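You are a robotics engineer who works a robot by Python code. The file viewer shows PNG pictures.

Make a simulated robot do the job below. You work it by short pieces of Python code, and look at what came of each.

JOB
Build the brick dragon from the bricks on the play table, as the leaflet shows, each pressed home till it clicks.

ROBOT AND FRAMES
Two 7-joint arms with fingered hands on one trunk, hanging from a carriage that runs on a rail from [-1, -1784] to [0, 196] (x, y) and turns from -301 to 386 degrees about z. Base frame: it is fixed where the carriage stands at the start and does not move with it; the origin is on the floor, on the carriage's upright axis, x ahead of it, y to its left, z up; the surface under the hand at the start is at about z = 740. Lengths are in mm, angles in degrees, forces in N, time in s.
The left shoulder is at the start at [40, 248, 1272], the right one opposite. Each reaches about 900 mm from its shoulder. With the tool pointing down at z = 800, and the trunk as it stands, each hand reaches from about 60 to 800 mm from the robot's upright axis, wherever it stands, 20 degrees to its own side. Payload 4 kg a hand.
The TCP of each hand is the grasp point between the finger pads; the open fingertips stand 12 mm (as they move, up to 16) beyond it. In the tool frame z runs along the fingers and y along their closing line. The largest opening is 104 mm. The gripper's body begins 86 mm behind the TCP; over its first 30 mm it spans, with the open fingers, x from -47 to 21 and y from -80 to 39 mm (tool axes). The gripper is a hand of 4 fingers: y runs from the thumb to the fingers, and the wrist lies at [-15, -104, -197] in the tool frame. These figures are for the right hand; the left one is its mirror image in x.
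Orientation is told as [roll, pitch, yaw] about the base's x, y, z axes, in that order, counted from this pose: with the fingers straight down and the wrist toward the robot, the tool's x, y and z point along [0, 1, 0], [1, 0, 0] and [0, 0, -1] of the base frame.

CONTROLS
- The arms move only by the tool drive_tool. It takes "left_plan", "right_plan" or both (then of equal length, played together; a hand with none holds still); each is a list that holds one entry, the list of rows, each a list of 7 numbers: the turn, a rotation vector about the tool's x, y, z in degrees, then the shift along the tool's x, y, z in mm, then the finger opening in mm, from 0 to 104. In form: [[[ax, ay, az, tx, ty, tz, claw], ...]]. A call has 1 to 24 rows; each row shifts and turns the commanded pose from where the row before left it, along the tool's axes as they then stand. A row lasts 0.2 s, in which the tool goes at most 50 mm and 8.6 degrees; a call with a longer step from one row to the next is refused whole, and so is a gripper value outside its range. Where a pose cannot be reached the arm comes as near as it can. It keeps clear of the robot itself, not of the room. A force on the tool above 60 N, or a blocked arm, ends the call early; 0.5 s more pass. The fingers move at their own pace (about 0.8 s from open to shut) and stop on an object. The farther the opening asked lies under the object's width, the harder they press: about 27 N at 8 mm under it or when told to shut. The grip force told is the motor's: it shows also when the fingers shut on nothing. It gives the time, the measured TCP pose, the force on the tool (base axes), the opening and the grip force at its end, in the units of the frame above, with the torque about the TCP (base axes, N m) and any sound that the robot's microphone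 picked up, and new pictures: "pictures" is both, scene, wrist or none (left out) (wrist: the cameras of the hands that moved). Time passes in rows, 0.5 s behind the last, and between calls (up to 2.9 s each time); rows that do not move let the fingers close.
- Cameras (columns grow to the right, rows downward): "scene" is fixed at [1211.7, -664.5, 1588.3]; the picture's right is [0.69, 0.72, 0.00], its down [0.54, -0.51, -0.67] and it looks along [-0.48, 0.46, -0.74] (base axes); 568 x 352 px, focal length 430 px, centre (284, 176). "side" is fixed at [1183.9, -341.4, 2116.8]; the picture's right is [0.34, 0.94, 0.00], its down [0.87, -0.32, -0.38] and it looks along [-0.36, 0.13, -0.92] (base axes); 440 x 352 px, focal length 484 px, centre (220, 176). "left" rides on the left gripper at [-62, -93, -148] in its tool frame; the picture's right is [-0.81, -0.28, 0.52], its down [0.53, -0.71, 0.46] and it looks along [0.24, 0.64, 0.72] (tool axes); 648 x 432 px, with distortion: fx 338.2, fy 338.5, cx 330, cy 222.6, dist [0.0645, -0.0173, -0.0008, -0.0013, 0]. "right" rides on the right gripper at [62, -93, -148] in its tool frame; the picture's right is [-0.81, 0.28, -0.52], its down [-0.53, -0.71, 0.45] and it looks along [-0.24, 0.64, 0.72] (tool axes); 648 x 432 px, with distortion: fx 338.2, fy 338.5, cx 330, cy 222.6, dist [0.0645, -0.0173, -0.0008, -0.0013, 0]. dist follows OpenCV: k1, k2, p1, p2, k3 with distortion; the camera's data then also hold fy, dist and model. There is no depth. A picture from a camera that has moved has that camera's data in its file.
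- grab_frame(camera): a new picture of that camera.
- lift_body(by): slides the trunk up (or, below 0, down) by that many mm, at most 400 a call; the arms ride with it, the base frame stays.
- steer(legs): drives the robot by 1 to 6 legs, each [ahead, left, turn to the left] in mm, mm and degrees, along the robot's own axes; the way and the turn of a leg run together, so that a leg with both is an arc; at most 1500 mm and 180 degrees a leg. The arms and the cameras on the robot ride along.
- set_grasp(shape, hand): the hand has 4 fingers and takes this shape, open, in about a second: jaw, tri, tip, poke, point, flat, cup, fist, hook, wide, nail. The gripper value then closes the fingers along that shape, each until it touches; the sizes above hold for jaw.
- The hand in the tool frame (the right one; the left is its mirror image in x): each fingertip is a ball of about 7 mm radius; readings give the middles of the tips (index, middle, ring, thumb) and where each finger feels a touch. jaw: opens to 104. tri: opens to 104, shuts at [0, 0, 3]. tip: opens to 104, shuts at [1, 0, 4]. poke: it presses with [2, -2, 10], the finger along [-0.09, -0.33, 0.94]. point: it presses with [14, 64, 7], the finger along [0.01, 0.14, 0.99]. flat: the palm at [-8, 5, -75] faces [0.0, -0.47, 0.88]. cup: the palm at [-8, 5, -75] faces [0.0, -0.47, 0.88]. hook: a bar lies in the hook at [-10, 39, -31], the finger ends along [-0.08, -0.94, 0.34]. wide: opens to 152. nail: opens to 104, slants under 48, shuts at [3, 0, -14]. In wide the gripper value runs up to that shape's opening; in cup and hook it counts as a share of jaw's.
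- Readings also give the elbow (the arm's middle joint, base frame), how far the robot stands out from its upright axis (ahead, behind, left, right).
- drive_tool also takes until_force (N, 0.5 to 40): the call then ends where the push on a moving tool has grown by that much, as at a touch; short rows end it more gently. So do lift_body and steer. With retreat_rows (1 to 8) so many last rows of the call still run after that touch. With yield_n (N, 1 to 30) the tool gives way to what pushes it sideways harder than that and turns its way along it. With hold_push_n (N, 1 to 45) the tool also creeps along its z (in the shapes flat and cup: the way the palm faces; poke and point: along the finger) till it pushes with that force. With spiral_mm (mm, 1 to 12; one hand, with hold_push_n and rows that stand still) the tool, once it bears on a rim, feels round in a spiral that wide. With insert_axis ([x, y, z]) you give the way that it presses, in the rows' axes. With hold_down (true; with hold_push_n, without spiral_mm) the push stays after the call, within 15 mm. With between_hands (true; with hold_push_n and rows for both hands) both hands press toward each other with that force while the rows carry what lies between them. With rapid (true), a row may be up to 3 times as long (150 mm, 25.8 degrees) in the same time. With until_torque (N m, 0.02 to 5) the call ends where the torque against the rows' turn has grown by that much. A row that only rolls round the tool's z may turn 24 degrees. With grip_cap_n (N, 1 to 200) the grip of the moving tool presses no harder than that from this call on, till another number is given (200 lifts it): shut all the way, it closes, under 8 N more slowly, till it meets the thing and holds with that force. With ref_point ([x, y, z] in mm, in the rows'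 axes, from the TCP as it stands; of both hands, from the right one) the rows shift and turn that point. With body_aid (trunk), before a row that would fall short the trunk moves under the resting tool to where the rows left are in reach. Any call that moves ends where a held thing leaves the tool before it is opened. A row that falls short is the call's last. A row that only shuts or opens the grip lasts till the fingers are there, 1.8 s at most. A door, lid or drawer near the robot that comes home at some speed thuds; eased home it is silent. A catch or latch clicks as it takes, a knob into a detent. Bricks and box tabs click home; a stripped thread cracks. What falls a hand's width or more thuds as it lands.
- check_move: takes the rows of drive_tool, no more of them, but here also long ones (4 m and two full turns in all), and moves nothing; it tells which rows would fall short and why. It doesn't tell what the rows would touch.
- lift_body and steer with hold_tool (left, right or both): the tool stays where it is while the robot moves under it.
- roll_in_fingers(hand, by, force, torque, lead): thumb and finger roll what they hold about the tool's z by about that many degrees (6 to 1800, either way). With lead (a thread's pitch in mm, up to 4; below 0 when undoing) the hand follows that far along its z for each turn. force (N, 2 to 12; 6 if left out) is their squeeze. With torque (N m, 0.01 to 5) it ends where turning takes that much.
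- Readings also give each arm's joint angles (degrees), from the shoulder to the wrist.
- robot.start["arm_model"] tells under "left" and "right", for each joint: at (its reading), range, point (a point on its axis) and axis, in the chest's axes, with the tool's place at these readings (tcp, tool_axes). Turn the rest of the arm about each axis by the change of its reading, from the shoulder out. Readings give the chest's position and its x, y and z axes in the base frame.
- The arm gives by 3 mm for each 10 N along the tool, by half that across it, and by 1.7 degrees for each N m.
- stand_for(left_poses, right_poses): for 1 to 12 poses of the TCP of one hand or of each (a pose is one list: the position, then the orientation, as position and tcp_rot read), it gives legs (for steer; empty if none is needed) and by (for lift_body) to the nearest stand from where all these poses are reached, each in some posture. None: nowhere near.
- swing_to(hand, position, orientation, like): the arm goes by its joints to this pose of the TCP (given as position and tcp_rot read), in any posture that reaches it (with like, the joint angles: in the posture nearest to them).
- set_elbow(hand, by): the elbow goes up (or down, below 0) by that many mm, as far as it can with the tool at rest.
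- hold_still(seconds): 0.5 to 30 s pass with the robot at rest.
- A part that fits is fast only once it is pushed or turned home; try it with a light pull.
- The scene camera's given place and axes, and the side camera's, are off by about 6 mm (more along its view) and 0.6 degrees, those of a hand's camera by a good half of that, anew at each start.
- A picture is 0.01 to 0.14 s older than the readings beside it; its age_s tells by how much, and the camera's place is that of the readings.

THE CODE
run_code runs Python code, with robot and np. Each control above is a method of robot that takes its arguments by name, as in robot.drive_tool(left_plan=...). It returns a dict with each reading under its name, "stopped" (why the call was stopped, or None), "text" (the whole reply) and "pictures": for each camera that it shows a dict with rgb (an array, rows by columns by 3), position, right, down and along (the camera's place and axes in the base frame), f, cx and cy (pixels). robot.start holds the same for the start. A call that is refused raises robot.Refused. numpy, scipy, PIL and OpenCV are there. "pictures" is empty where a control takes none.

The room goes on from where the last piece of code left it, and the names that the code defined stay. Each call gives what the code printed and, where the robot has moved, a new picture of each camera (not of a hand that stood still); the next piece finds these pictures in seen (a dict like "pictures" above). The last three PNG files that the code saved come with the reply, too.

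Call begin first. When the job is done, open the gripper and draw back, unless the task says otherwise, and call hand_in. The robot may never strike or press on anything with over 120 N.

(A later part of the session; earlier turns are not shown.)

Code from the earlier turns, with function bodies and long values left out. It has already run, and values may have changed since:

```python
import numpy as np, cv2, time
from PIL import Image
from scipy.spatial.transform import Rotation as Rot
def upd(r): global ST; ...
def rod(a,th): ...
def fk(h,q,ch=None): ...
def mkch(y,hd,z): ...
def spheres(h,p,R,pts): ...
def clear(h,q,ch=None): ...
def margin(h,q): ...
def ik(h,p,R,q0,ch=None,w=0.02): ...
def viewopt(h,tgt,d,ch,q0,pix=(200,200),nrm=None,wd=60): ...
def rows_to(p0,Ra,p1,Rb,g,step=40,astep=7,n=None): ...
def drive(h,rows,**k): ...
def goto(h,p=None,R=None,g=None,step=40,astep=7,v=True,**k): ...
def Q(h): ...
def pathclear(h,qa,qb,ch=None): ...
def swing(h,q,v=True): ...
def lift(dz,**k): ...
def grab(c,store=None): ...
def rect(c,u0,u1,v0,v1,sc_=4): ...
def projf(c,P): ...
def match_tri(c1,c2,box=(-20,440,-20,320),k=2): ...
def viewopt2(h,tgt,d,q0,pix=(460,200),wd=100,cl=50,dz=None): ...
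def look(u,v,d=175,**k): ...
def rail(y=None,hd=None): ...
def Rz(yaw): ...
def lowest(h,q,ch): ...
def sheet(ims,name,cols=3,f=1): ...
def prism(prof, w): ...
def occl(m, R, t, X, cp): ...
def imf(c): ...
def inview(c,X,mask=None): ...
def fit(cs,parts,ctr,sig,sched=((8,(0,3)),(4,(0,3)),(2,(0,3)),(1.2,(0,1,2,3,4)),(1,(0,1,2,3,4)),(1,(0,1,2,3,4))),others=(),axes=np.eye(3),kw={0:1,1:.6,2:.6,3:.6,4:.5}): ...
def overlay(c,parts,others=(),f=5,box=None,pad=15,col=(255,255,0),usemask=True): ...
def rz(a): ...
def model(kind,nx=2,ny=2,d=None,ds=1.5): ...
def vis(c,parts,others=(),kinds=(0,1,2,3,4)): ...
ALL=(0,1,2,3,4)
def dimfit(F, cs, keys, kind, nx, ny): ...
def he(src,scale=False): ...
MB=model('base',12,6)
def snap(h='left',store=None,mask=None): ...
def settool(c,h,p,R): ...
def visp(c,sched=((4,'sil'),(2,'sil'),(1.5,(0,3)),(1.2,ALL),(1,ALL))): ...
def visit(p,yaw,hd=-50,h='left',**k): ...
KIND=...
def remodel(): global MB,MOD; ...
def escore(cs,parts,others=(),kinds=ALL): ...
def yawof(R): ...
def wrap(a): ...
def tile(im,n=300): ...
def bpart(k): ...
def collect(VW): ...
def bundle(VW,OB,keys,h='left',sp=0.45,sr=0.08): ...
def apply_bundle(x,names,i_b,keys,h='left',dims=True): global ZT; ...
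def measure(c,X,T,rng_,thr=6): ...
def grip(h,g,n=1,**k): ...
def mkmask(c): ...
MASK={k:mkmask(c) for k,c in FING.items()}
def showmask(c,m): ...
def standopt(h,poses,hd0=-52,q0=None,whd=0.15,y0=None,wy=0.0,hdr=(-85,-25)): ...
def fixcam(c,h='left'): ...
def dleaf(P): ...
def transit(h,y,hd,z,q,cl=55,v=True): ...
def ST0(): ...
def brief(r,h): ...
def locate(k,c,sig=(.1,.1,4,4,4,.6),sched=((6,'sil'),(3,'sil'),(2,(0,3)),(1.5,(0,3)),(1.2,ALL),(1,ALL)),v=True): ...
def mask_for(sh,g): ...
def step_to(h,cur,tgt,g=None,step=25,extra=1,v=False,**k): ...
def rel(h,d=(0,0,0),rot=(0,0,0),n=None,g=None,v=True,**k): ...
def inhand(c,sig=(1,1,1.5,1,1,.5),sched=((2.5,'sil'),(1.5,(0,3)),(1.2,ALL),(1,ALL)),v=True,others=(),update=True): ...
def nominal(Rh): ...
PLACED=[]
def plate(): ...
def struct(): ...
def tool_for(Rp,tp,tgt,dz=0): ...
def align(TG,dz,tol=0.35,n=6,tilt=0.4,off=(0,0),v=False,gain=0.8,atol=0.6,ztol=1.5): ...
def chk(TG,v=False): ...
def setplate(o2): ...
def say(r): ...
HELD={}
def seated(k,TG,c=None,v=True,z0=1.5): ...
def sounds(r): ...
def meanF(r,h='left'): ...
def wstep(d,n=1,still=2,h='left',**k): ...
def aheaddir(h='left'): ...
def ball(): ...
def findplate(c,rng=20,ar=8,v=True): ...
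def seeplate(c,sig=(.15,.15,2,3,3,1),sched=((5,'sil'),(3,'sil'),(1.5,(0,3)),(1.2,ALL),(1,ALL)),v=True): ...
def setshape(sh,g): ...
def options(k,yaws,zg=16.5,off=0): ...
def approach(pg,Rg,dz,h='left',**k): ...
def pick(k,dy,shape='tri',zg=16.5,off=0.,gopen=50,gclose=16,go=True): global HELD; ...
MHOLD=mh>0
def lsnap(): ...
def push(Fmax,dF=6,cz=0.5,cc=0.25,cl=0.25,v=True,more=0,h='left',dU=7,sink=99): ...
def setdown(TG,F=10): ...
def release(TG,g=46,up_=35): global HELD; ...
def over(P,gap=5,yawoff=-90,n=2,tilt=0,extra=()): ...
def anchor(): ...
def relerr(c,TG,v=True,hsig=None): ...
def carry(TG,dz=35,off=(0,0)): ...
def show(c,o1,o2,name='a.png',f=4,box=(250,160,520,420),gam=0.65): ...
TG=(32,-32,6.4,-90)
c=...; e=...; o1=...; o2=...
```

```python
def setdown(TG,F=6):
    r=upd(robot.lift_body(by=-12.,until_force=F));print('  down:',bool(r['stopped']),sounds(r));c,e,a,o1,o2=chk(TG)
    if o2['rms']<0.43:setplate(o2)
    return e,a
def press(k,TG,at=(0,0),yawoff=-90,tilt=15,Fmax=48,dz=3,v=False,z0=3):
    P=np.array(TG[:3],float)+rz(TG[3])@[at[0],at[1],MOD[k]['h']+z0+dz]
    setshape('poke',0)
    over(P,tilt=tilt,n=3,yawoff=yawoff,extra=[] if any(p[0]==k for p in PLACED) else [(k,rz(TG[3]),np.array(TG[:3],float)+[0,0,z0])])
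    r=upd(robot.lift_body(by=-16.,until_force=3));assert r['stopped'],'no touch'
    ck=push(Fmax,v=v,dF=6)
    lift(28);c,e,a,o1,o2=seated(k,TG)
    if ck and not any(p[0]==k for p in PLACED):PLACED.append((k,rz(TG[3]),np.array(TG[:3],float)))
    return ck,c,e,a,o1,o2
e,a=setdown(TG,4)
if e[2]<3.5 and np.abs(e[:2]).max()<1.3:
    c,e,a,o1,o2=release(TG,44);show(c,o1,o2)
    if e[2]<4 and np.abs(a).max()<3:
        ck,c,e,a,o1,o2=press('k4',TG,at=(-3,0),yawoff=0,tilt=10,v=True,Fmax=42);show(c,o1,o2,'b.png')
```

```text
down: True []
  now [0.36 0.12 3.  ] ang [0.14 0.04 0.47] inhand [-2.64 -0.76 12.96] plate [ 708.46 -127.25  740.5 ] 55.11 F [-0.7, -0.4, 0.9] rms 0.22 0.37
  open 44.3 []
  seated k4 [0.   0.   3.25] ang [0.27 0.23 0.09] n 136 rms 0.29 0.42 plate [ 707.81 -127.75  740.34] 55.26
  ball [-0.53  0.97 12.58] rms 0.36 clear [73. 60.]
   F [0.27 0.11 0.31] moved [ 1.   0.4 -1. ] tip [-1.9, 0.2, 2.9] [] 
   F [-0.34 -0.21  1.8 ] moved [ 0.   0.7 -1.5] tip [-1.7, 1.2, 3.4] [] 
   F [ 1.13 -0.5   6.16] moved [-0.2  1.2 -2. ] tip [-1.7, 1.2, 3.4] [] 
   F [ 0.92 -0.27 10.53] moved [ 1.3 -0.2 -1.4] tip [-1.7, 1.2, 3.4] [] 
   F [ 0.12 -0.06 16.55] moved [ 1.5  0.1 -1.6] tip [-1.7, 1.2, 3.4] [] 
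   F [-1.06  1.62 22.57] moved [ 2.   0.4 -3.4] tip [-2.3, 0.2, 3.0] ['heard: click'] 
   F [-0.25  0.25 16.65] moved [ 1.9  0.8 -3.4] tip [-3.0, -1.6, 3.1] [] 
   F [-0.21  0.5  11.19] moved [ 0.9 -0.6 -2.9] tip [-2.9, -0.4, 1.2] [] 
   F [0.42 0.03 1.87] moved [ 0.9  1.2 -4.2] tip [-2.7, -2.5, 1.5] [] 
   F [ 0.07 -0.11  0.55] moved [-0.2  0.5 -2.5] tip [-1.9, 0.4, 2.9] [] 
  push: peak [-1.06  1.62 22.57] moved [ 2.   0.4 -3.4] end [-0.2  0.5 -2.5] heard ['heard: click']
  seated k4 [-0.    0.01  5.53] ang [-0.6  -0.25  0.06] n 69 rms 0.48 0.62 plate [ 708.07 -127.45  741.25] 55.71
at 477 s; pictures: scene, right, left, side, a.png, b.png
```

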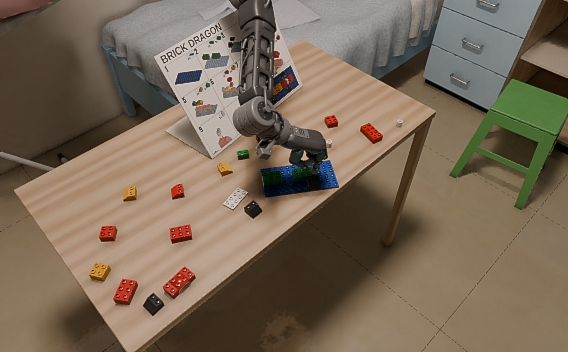

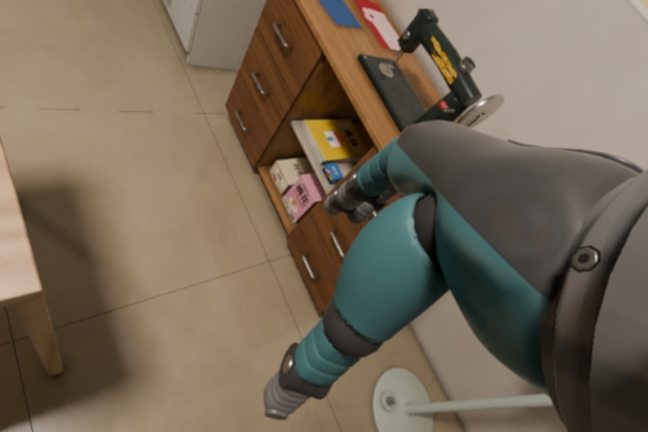

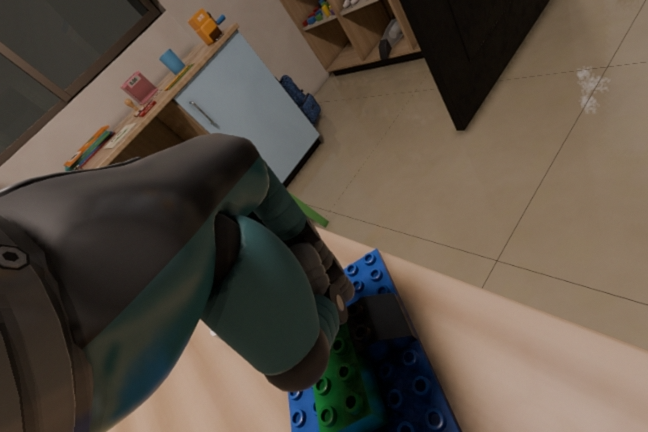

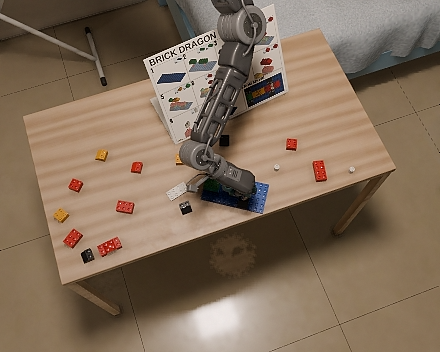

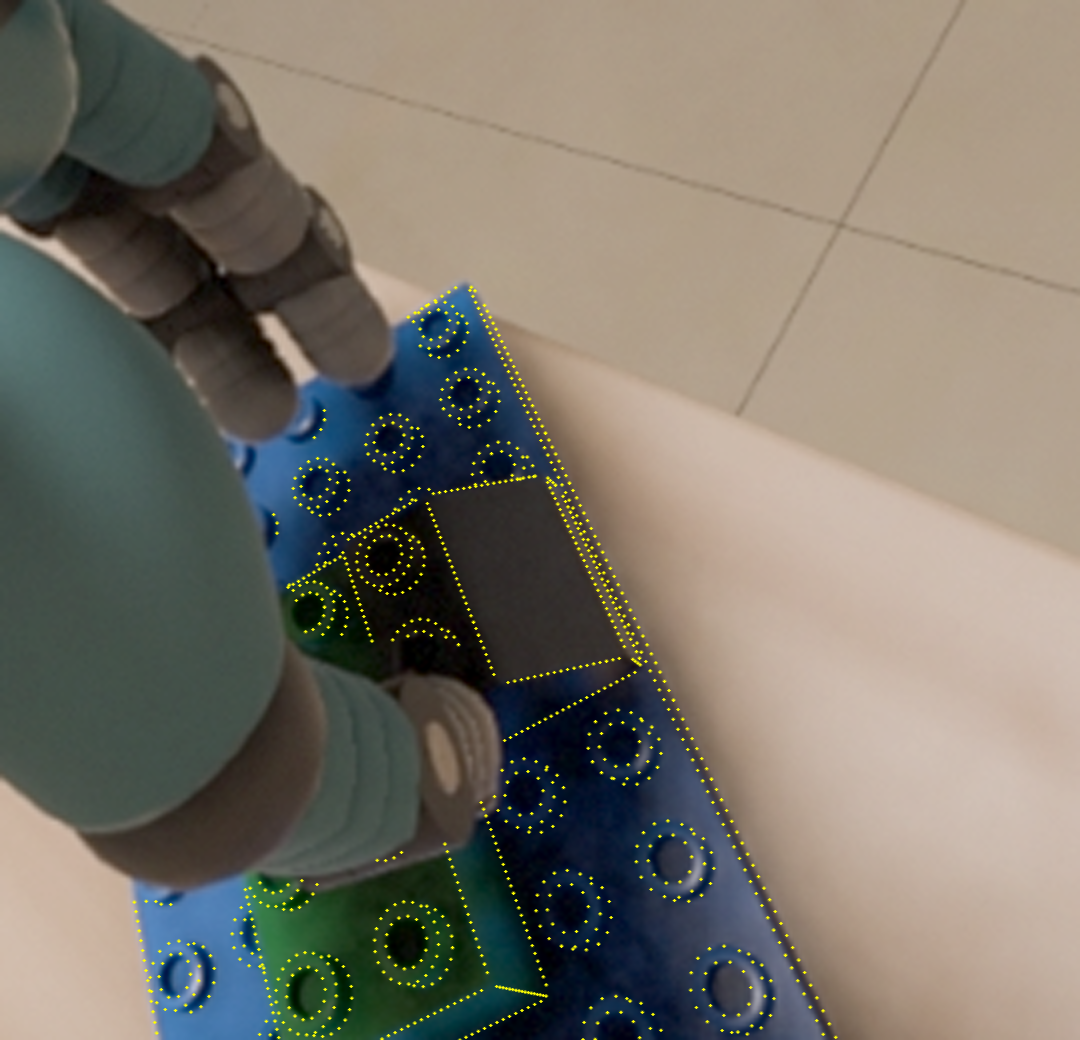

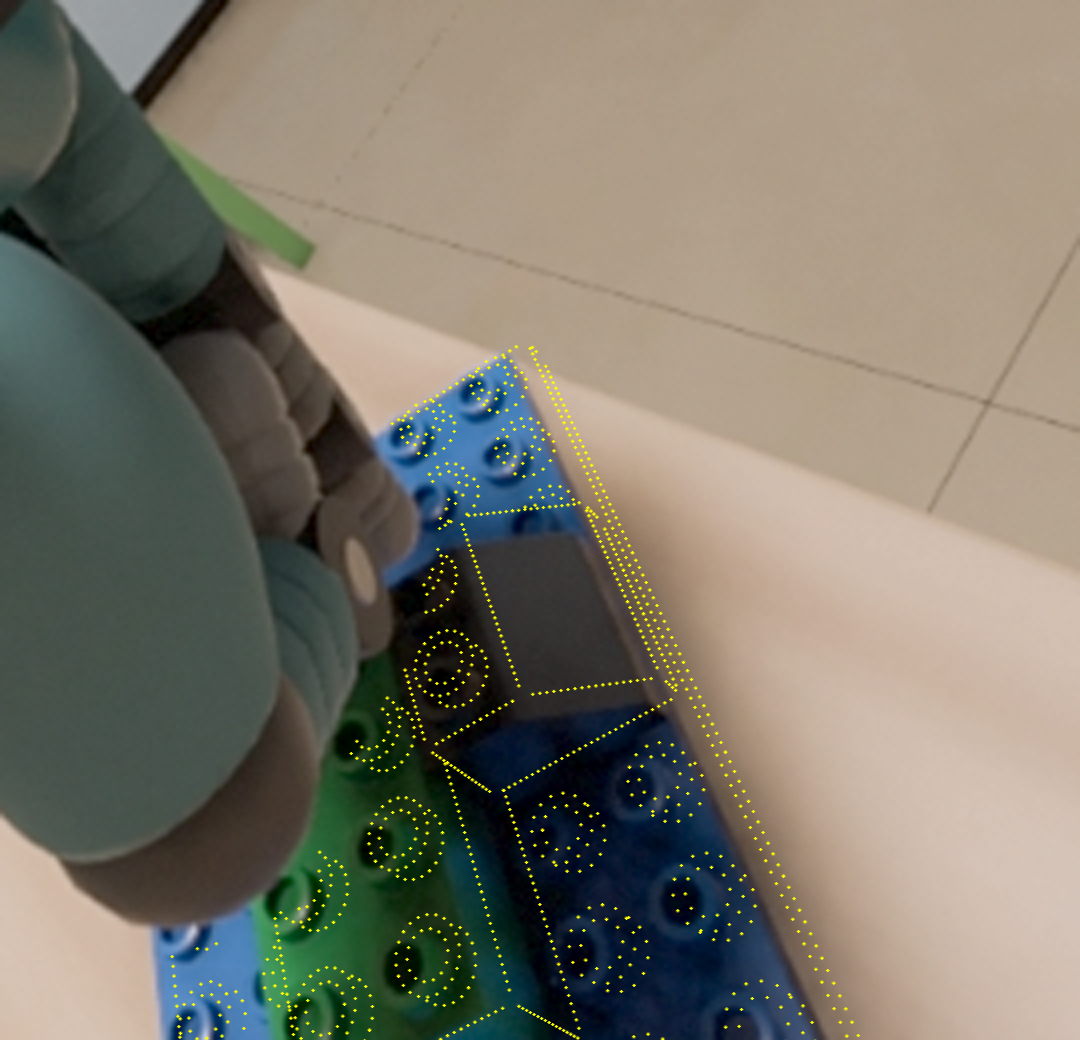

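```python
def coarse(c,parts,others=(),rng=8,st=1.0,ar=3,ast=1.0,top=3):
    X,T,K=vis(c,parts,others);i=np.arange(0,len(X),max(1,len(X)//500));X,T=X[i],T[i];ctr=X.mean(0)
    uv=projf(c,X);tv=projf(c,X+.2*T)-uv;tv/=np.linalg.norm(tv,axis=1,keepdims=True);n=np.c_[-tv[:,1],tv[:,0]]*0.8
    Jx=projf(c,X+[1,0,0])-uv;Jy=projf(c,X+[0,1,0])-uv;Ja=projf(c,(X-ctr)@rz(1).T+ctr)-uv
    G=np.array([(a,b,g) for a in np.arange(-rng,rng+.01,st) for b in np.arange(-rng,rng+.01,st) for g in np.arange(-ar,ar+.01,ast)])
    P=uv[None]+G[:,0,None,None]*Jx+G[:,1,None,None]*Jy+G[:,2,None,None]*Ja;a=(P+n).astype(np.float32);b=(P-n).astype(np.float32)
    S=np.sqrt(np.linalg.norm(cv2.remap(imf(c),a[...,0],a[...,1],cv2.INTER_LINEAR,borderMode=1)-cv2.remap(imf(c),b[...,0],b[...,1],cv2.INTER_LINEAR,borderMode=1),axis=2)).mean(1);out=[];used=[]
    for j in np.argsort(-S):
        if any(np.abs(G[j]-u).max()<1.6 for u in used):continue
        used.append(G[j]);dR=rz(G[j,2]);out.append([(m,dR@R,dR@(t-ctr)+ctr+[G[j,0],G[j,1],0]) for m,R,t in parts])
        if len(out)>=top:break
    return out
def seeplate(c,v=True,parts=None,others=None,rng=7):
    oth=others if others is not None else ([(MOD[HELD['k']],c['tR']@HELD['R'],c['tp']+c['tR']@HELD['t'])] if HELD else [])
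    parts=parts or struct();best=None
    for pp in coarse(c,parts,oth,rng=rng):
        o=fit([c],pp,pp[0][2],(.15,.15,1.5,2,2,1),sched=((2.5,'sil'),(1.5,(0,3)),(1.2,ALL),(1,ALL),(1,ALL)),others=oth)
        if best is None or o['rms']<best['rms']:best=o
        if best['rms']<0.39:break
    _,R,t=best['parts'][0]
    if v:print(' plate',t,round(yawof(R),2),'n',best['n'],'rms',round(best['rms'],2))
    return best
def seated(k,TG,c=None,v=True,z0=1.5):
    c=c or lsnap();Rp,tp=plate();oth=[(MOD[k],Rp@rz(TG[3]),tp+Rp@(np.array(TG[:3])+[0,0,z0]))]
    o2=seeplate(c,v=False,parts=[p for p in struct() if p[0] is not MOD[k]],others=oth);_,Rp,tp=o2['parts'][0]
    best=None;rnd=KIND[k][0]=='round'
    for zz in(0,1.5,3,4.5):
        t=tp+Rp@(np.array(TG[:3])+[0,0,zz]);o=fit([c],[(MOD[k],Rp@rz(TG[3]),t)],t,(1,1,.001 if rnd else .3,.05,.05,4),sched=((2,(0,3)),(1.2,ALL),(1,ALL)),axes=Rp,others=o2['parts'])
        e=escore([c],o['parts'],o2['parts'])
        if best is None or e>best[0]:best=(e,o)
    o=best[1];_,R,t=o['parts'][0];e=Rp.T@(t-tp)-TG[:3];a=Rot.from_matrix(Rp.T@R@rz(TG[3]).T).as_rotvec(degrees=True)
    if v:print('  seated',k,e,'ang',a,'n',o['n'],'rms',round(o['rms'],2),round(o2['rms'],2),'plate',tp,round(yawof(Rp),2))
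    if o2['rms']<0.45:setplate(o2)
    return c,e,a,o,o2
t0=time.time();c,e,a,o1,o2=seated('k4',TG);show(c,o1,o2);print(time.time()-t0,[p[0] for p in PLACED])
```

```text
seated k4 [ 0.   -0.    0.54] ang [0.26 0.02 0.05] n 113 rms 0.38 0.34 plate [ 704.82 -125.11  740.76] 56.2
2.2733166217803955 ['g24', 'g23', 'k4']
at 477 s; pictures: a.png
```

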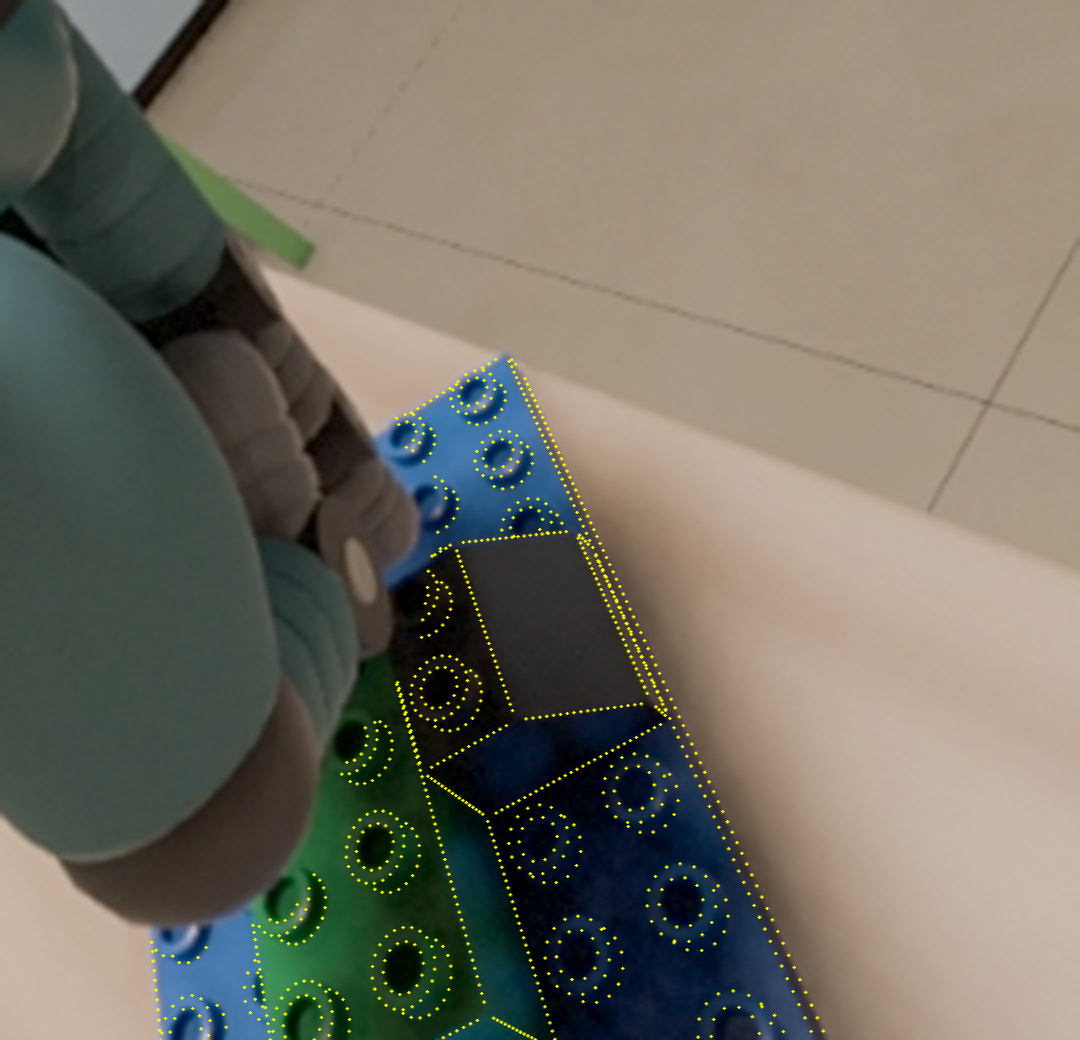

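```python
def place(TG,off=(0,0),hi=27,fin=None,g=44,F=4,rel_=True):
    off=np.array(off,float);fin=off*0.12 if fin is None else fin
    carry(TG,hi+13,off=off)
    if np.abs(off).max()>0:
        c,e,a,o1,o2=align(TG,hi,tol=1,off=off,n=3)
        r=upd(robot.lift_body(by=-float(e[2]-8),until_force=3));assert not r['stopped']
    c,e,a,o1,o2=align(TG,7.5,tol=0.45,off=fin,gain=0.7);show(c,o1,o2,'b.png')
    assert np.abs(e[:2]-fin).max()<0.9 and max(o1['rms'],o2['rms'])<0.47
    e,a=setdown(TG,F)
    assert e[2]<3.7 and np.abs(e[:2]).max()<1.3
    if rel_:
        c,e,a,o1,o2=release(TG,g);show(c,o1,o2,'c.png')
        assert e[2]<4.2 and np.abs(a).max()<3
pick('k2',-90,zg=13.5,off=-2.5,gopen=46)
TG=(32,32,6.4,90);place(TG,off=(0,2.5))
```

```text
rail [-0.4, -137.4, -53.7] None
[487.7] left p=[701.5, -283.4, 799.7] rot=[0.3, 0.0, -87.6] F=[0.0, -0.4, 0.0] M=[-0.05, -0.01, 0.04] w=0.1 gf=0.1 stop=None
  q [ 11.   39.2   0.2  69.7  68.2 -61.4 -55.7] want [ 11.  39.   0.  69.  69. -62. -56.] chest [0.8, -138.6, 1291.0] -53.7 [66. 75.]
k2 [ 703.88 -282.77  740.82] 2.4 x [-0.   -0.02  0.16 -0.23  0.58  0.09] n 245 rms 0.33 in tool [ 2.02 -0.65 58.74]
   to go [0.25 1.6  9.01] rms 0.35
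   to go [-0.54 -0.55  8.06] rms 0.39
k2 [ 703.22 -283.88  741.3 ] 2.38 x [-0.02 -0.02  0.07 -0.58 -1.2   0.57] n 215 rms 0.32 in tool [ 1.9  -0.38 14.46]
  [495.7] z=755.8 F=[0.0, 0.1, 0.4] M=[0.04, -0.03, -0.02] w=23.8 gf=26.0 touch=[[-10.0, 15.4, 3.9], [9.1, 15.0, 3.6], None, [0.2, -16.4, 3.7]] []
 inhand [ 2.33 -0.09 14.37] dev [-0.08  0.94 -0.89] chg [-0.04  0.65 -0.88  0.31  0.31 -0.06] n 195 rms 0.37
  [496.8] z=789.1 F=[-0.4, 0.4, 0.2] M=[-0.03, -0.01, -0.02] w=22.8 gf=23.9 touch=[[-9.0, 15.9, 4.6], [9.4, 14.7, 3.7], None, [0.1, -15.8, 2.7]] []
 inhand [ 2.34 -0.09 14.34] dev [ 0.22  1.24 -0.97] chg [ 0.3   0.3  -0.08 -0.05  0.06 -0.02] n 179 rms 0.34
rail [1.4, -185.6, -50.1] None
[507.0] left p=[695.9, -78.8, 802.2] rot=[-1.1, -0.3, 55.3] F=[0.8, -0.1, -0.3] M=[0.01, 0.02, 0.04] w=23.1 gf=24.1 stop=None
  q [ -3.6  39.6  -7.9  74.    4.2 -79.1 112. ] want [ -4.  41. -10.  74.   6. -79. 114.] chest [-0.8, -188.8, 1398.7] -50.1 [99. 77.]
 inhand [ 2.81 -0.76 14.33] dev [ 0.22  1.38 -0.59] chg [ 0.01  0.14  0.38  0.45 -0.68  0.  ] n 129 rms 0.35
 plate [ 703.97 -124.26  740.96] 56.32 n 1996 rms 0.41
  err [ 0.08  2.54 40.7 ] ang [ 0.39 -0.15 -0.53] rms 0.33 0.41
  err [-0.64  3.41 24.79] ang [ 0.54 -0.04  0.07] rms 0.32 0.41
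  err [ 0.24  2.03 27.13] ang [ 0.53 -0.07  0.03] rms 0.34 0.41
  err [0.21 1.92 8.35] ang [ 0.7  -0.1   0.07] rms 0.48 0.42
  err [0.61 0.32 8.39] ang [-0.19 -0.08  0.11] rms 0.5 0.43
  err [0.46 0.38 8.32] ang [-0.14 -0.1  -0.07] rms 0.53 0.42
  err [0.46 0.09 8.31] ang [-0.19 -0.06  0.44] rms 0.47 0.43
  err [-0.72  0.5   8.13] ang [-0.09 -0.07 -0.11] rms 0.5 0.43
  err [0.79 0.04 7.26] ang [-0.26 -0.12 -0.11] rms 0.42 0.42
  err [-1.05  0.46  7.75] ang [-0.12 -0.1  -0.02] rms 0.46 0.42
Traceback (most recent call last):
  File "code56", line 16, in <module>
    TG=(32,32,6.4,90);place(TG,off=(0,2.5))
                      ~~~~~^^^^^^^^^^^^^^^^
  File "code56", line 9, in place
    assert np.abs(e[:2]-fin).max()<0.9 and max(o1['rms'],o2['rms'])<0.47
           ^^^^^^^^^^^^^^^^^^^^^^^^^^^^^^^^^^^^^^^^^^^^^^^^^^^^^^^^^^^^^
AssertionError
at 515 s; pictures: scene, right, left, side, a.png, b.png
```

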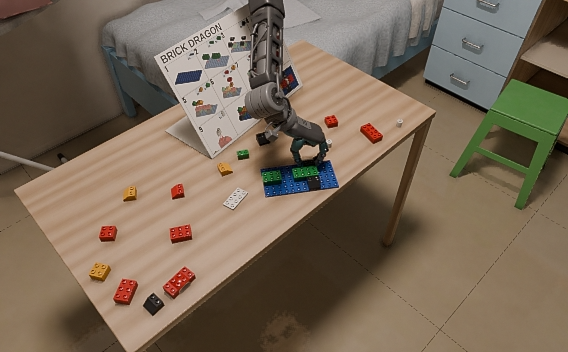

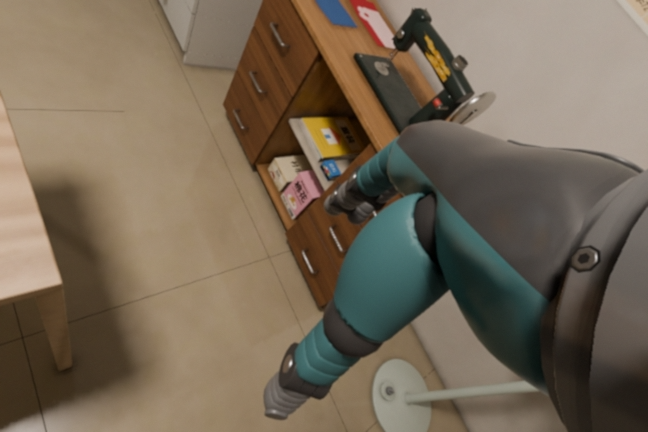

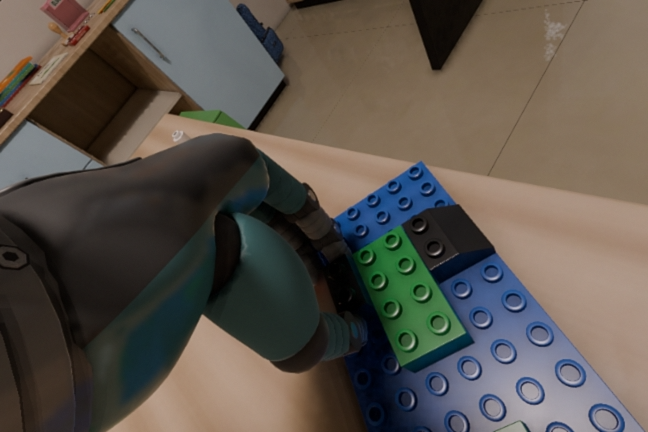

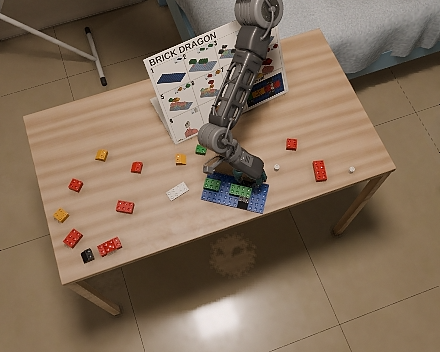

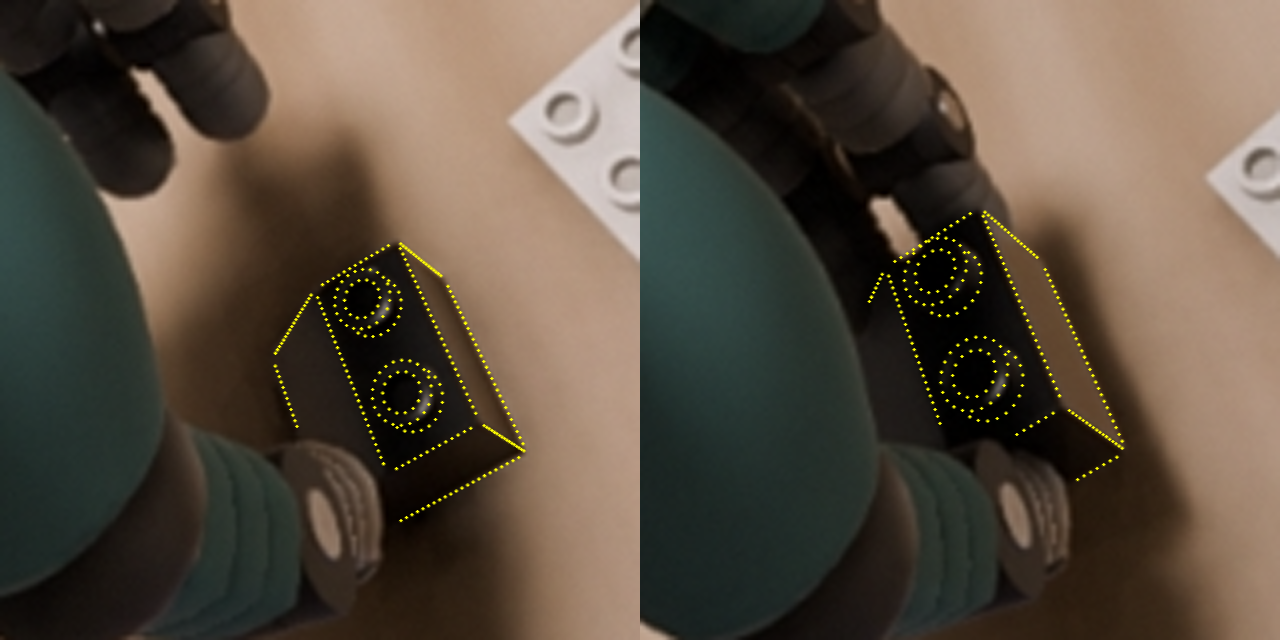

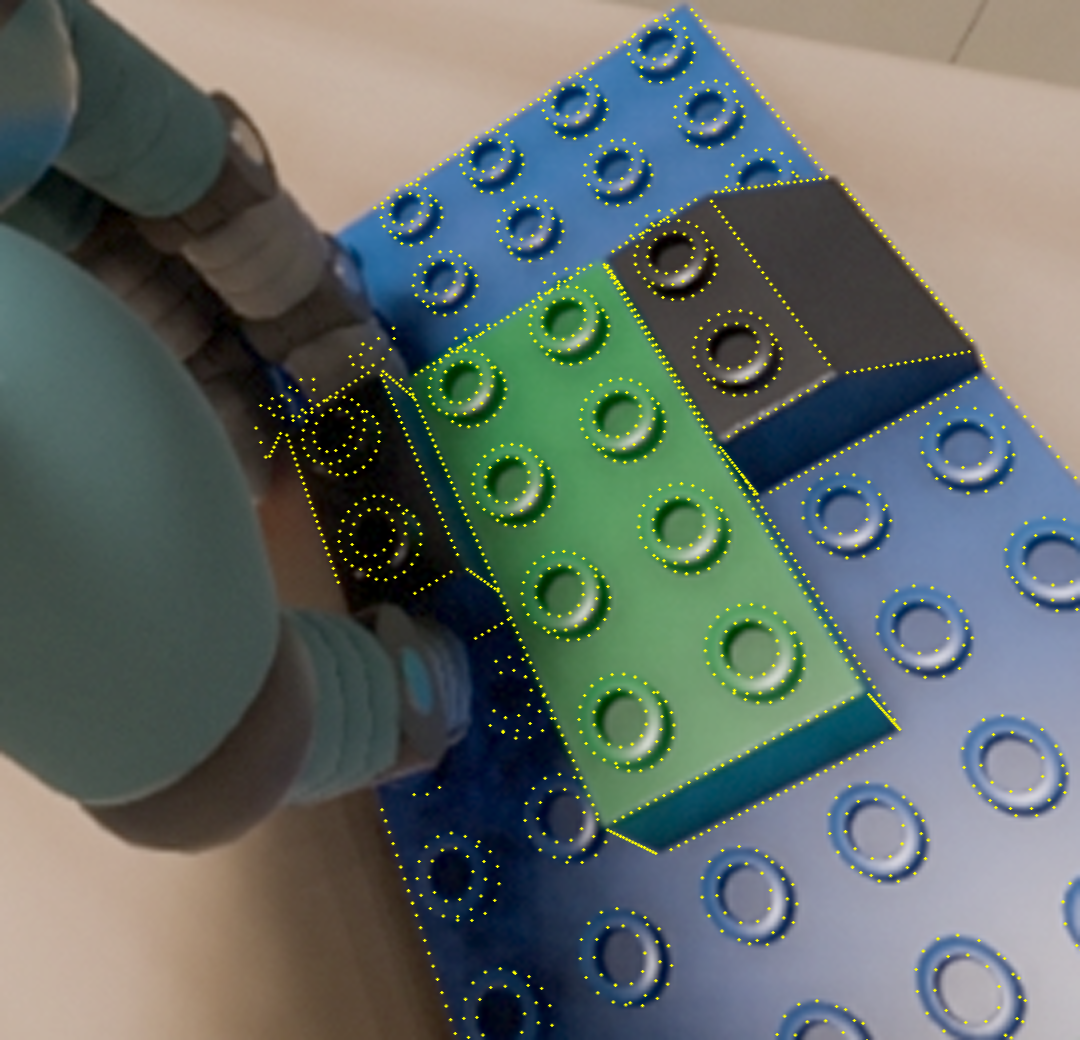

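```python
MHOLD2=MHOLD|MASK['tri',32]
def relerr(c,TG,v=True,hsig=None):
    if 'R0' in HELD:HELD['R'],HELD['t']=HELD['R0'].copy(),HELD['t0'].copy()
    hsig=hsig or HELD.get('sig',(.5,.5,1,.7,.7,.2))
    m=c['mask'];c['mask']=MHOLD2 if m is MHOLD else m
    o2=seeplate(c,v=v,rng=5);_,Rp,tp=o2['parts'][0];c['mask']=m
    o1=inhand(c,sig=hsig,v=v,sched=((2,(0,3)),(1.5,(0,3)),(1.2,ALL),(1,ALL)),others=o2['parts'][1:])
    Rb=c['tR']@HELD['R'];tb=c['tp']+c['tR']@HELD['t']
    e=Rp.T@(tb-tp)-np.array(TG[:3]);a=Rot.from_matrix(Rp.T@Rb@rz(TG[3]).T).as_rotvec(degrees=True)
    if KIND[HELD['k']][0]=='round':a[2]=0
    return e,a,Rp,tp,o1,o2
def align(TG,dz,tol=0.5,n=12,tilt=0.5,off=(0,0),v=False,gain=None,atol=0.7,ztol=1.8):
    last=np.zeros(2);off=np.array(off,float)
    for i in range(n+1):
        c=lsnap();e,a,Rp,tp,o1,o2=relerr(c,TG,v=v);print('  err',e,'ang',a,'rms',round(o1['rms'],2),round(o2['rms'],2))
        tl=tol*(1 if i<6 else 1.35)
        if i==n or (np.abs(e[:2]-off).max()<tl and abs(e[2]-dz)<ztol and abs(a[2])<atol and np.abs(a[:2]).max()<1.2):break
        aa=a*[tilt,tilt,0.8]*(np.abs(a)>[.7,.7,.45]);dR=Rp@Rot.from_rotvec(-aa,degrees=True).as_matrix()@Rp.T;tb=c['tp']+c['tR']@HELD['t']
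        d=np.array([off[0],off[1],dz])-e
        if abs(d[2])<ztol*0.8:d[2]=0
        if abs(d[2])<3:
            for j in(0,1):
                if abs(d[j])<tol*0.6:d[j]=0
                elif d[j]*last[j]<0:d[j]=np.sign(d[j])*max(0.15,abs(d[j])-1.0)
                else:d[j]*=0.75
                if d[j]:last[j]=d[j]
        Rt=dR@c['tR'];pt=tb+Rp@d-Rt@HELD['t']
        r=step_to('left',(c['tp'],c['tR']),(pt,Rt),until_force=4,step=10)
        if r['stopped']:break
    return c,e,a,o1,o2
def finish(TG,fin=(0,0),g=44,F=4,rel_=True,tol=0.5):
    fin=np.array(fin,float)
    c,e,a,o1,o2=align(TG,7.5,tol=tol,off=fin);show(c,o1,o2,'b.png')
    assert np.abs(e[:2]-fin).max()<0.9 and o2['rms']<0.47
    e,a=setdown(TG,F)
    assert e[2]<3.7 and np.abs(e[:2]).max()<1.3
    if rel_:
        c,e,a,o1,o2=release(TG,g);show(c,o1,o2,'b.png')
        assert e[2]<4.4 and np.abs(a).max()<3
def place(TG,off=(0,0),hi=27,fin=None,**k):
    off=np.array(off,float);fin=off*0.12 if fin is None else fin
    carry(TG,hi+13,off=off)
    if np.abs(off).max()>0:
        c,e,a,o1,o2=align(TG,hi,tol=1,off=off,n=4)
        r=upd(robot.lift_body(by=-float(e[2]-8),until_force=3));assert not r['stopped']
    finish(TG,fin,**k)
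finish(TG,(0,0.3))
ck,c,e,a,o1,o2=press('k2',TG,at=(-3,0),yawoff=0,tilt=10,Fmax=42);show(c,o1,o2,'c.png')
```

```text
err [-0.94  0.43  7.76] ang [-0.12 -0.11  0.06] rms 0.44 0.42
  err [-0.37  0.37  7.47] ang [-0.11 -0.11 -0.05] rms 0.45 0.42
  down: True []
  now [ 0.03 -0.18  3.82] ang [-0.17 -0.12 -0.15] inhand [ 2.84  0.13 14.3 ] plate [ 704.08 -124.8   740.83] 56.22 F [-0.3, 1.0, 2.3] rms 0.42 0.42
Traceback (most recent call last):
  File "code57", line 48, in <module>
    finish(TG,(0,0.3))
    ~~~~~~^^^^^^^^^^^^
  File "code57", line 37, in finish
    assert e[2]<3.7 and np.abs(e[:2]).max()<1.3
           ^^^^^^^^^^^^^^^^^^^^^^^^^^^^^^^^^^^^
AssertionError
at 516 s; pictures: scene, right, left, side, b.png
```

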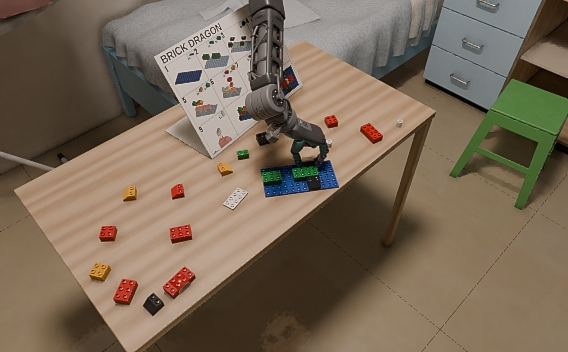

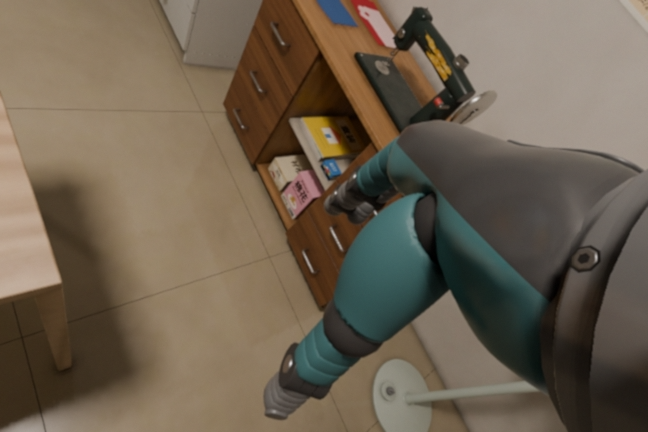

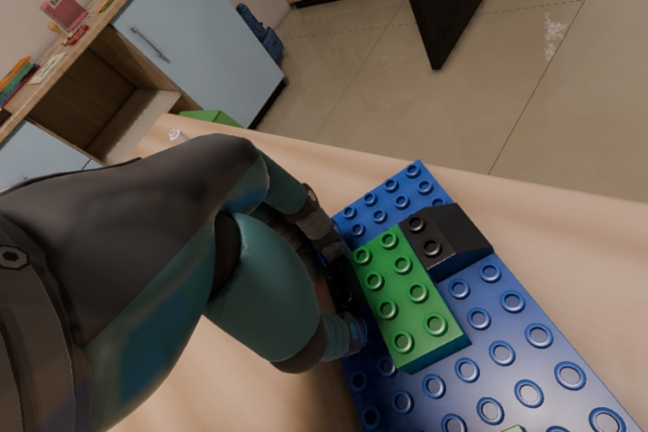

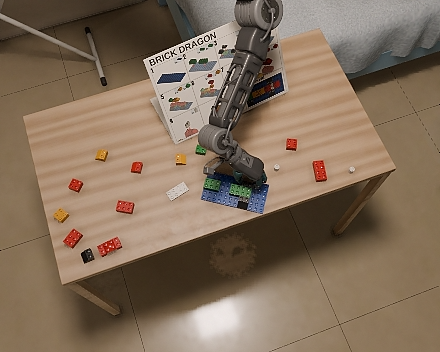

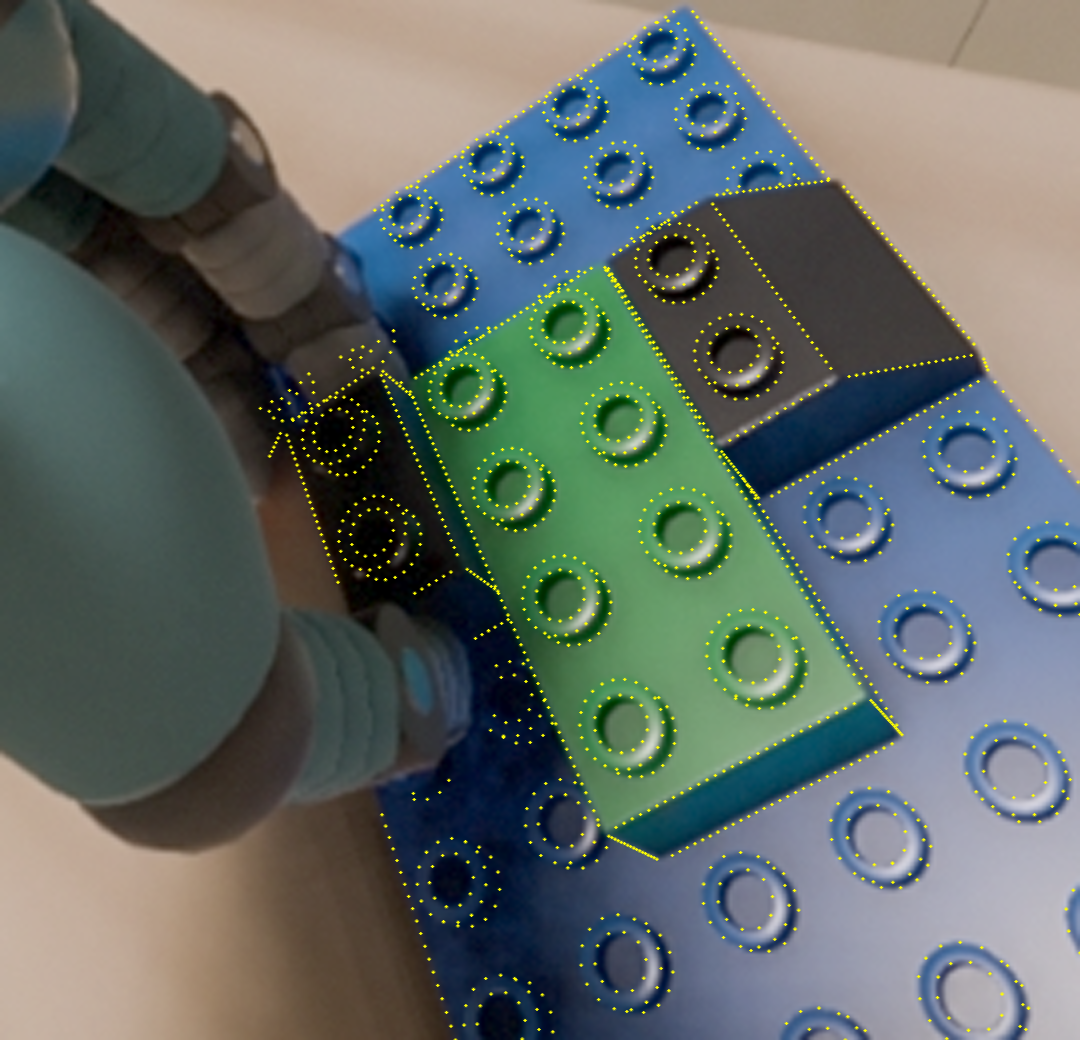

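```python
e,a=setdown(TG,6)
c,e,a,o1,o2=release(TG,44);show(c,o1,o2,'b.png')
if e[2]<4 and np.abs(a).max()<3:
    ck,c,e,a,o1,o2=press('k2',TG,at=(-3,0),yawoff=0,tilt=10,Fmax=40);show(c,o1,o2,'c.png')
```

```text
down: True []
  now [0.06 0.28 3.84] ang [-0.12 -0.06 -0.26] inhand [ 2.93  0.02 14.31] plate [ 704.25 -124.86  740.76] 56.22 F [-1.5, 0.3, 2.3] rms 0.5 0.43
  open 44.8 []
  seated k2 [-0.    0.    4.38] ang [-0.44 -0.72  0.06] n 130 rms 0.56 0.41 plate [ 704.57 -125.8   740.8 ] 56.27
at 520 s; pictures: scene, right, left, side, b.png
```

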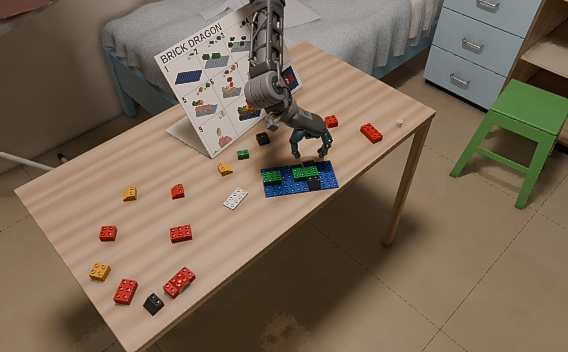

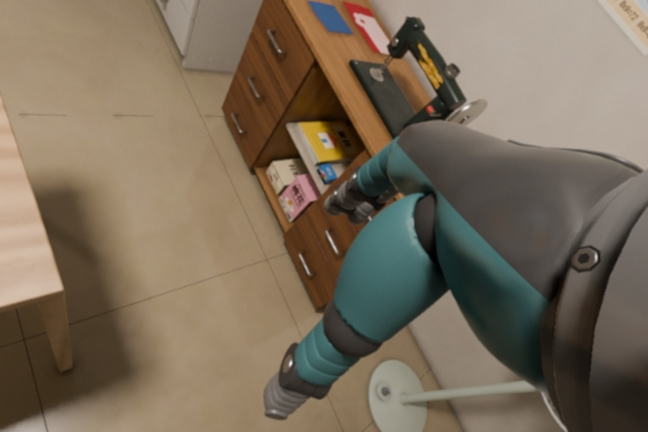

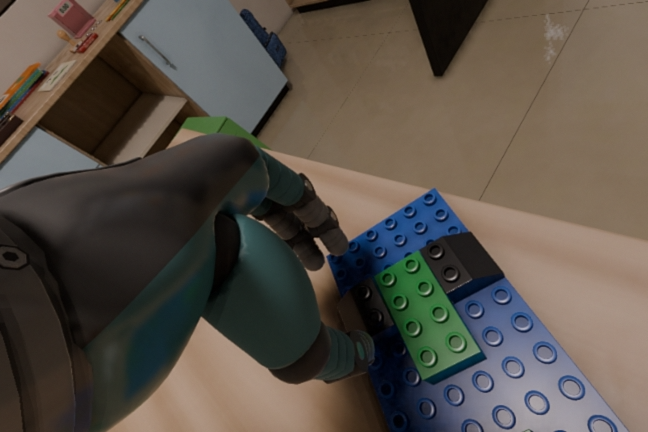

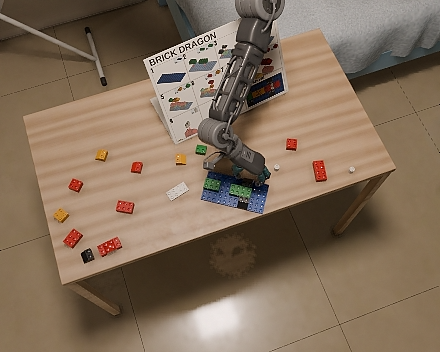

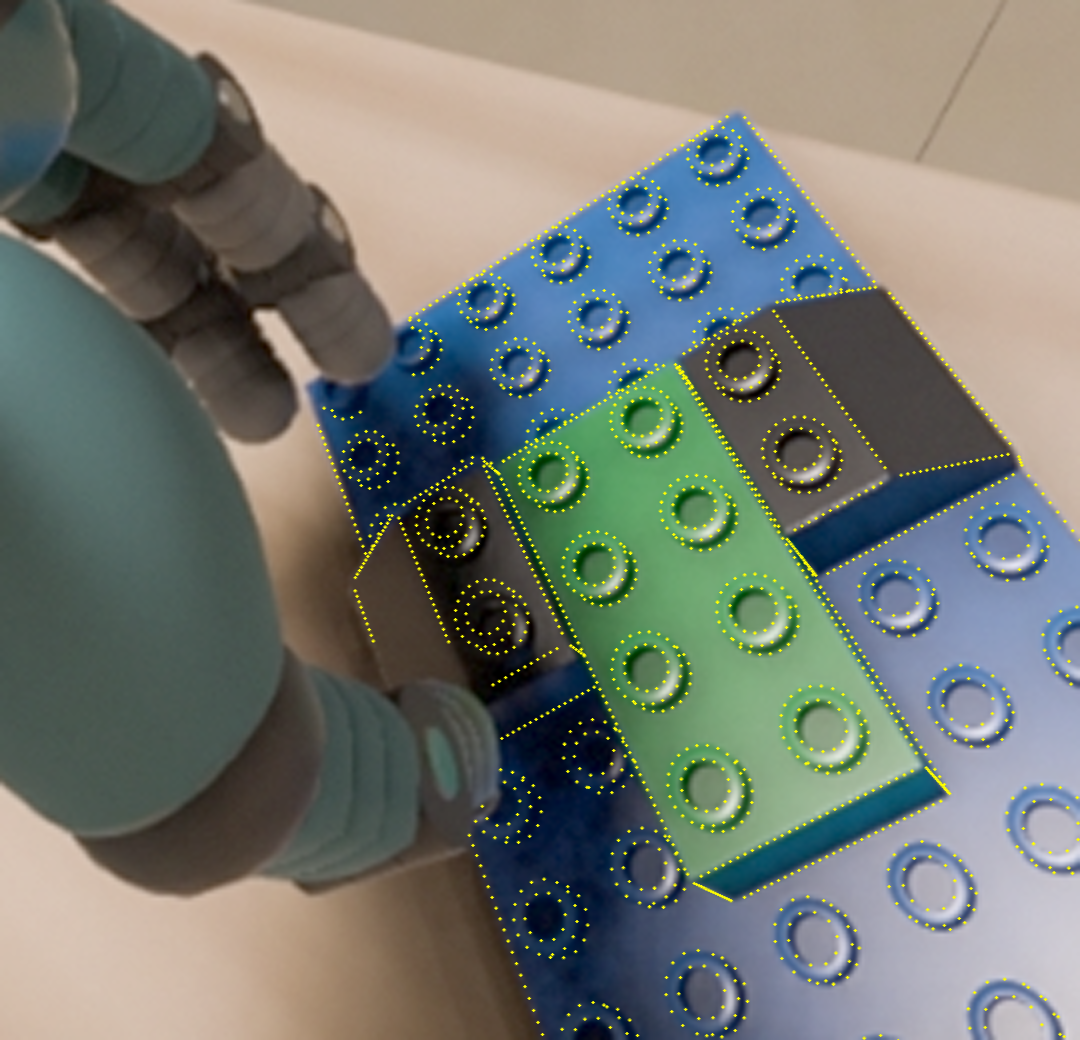

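```python
def freefit(k,TG,cs,z=3.5,v=True,zs=1.0):
    """pose of a loose part relative to the build, from one or more views"""
    cs2=[]
    for c in cs:
        Rp,tp=plate();oth=[(MOD[k],Rp@rz(TG[3]),tp+Rp@(np.array(TG[:3])+[0,0,z]))]
        o2=seeplate(c,v=False,parts=[p for p in struct() if p[0] is not MOD[k]],others=oth);_,R,t=o2['parts'][0]
        c2=dict(c);settool(c2,'left',R.T@(c['tp']-t),R.T@c['tR']);cs2.append(c2)
    st=[(MB,np.eye(3),np.zeros(3))]+[(MOD[kk],R,t) for kk,R,t in PLACED if kk!=k];t=np.array(TG[:3],float)+[0,0,z];best=None
    for pp in coarse(cs2[0],[(MOD[k],rz(TG[3]),t)],st,rng=3,st=0.5,ar=4,top=4):
        o=fit(cs2,pp,pp[0][2],(1,1,2,2,2,zs),sched=((1.5,(0,3)),(1.2,ALL),(1,ALL),(1,ALL)),others=st);e=escore(cs2,o['parts'],st)
        if best is None or e>best[0]:best=(e,o)
    o=best[1];_,R,t=o['parts'][0];e=t-TG[:3];a=Rot.from_matrix(R@rz(TG[3]).T).as_rotvec(degrees=True)
    if v:print('  free',k,e,'ang',a,'sd',o['sd'],'rms',round(o['rms'],2))
    return e,a,o,cs2,st
c1=lsnap();rel('left',(25,-15,-15),v=False);c2=lsnap();rel('left',(0,0,0),rot=(0,0,45),v=False);c3=lsnap()
e,a,o,cs2,st=freefit('k2',TG,[c2,c1,c3])
def gam(c,g=0.6):return {**c,'rgb':(255*(c['rgb']/255.)**g).astype(np.uint8)}
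sheet([tile(overlay(gam(c),o['parts'],st,f=7,pad=12),600) for c in cs2],'a.png',3)
```

```text
free k2 [-2.09 -0.36  4.1 ] ang [-0.92 -1.03 -0.53] sd [0.39 0.55 0.28 0.25 0.13 0.23] rms 0.54
at 523 s; pictures: scene, left, side, a.png
```

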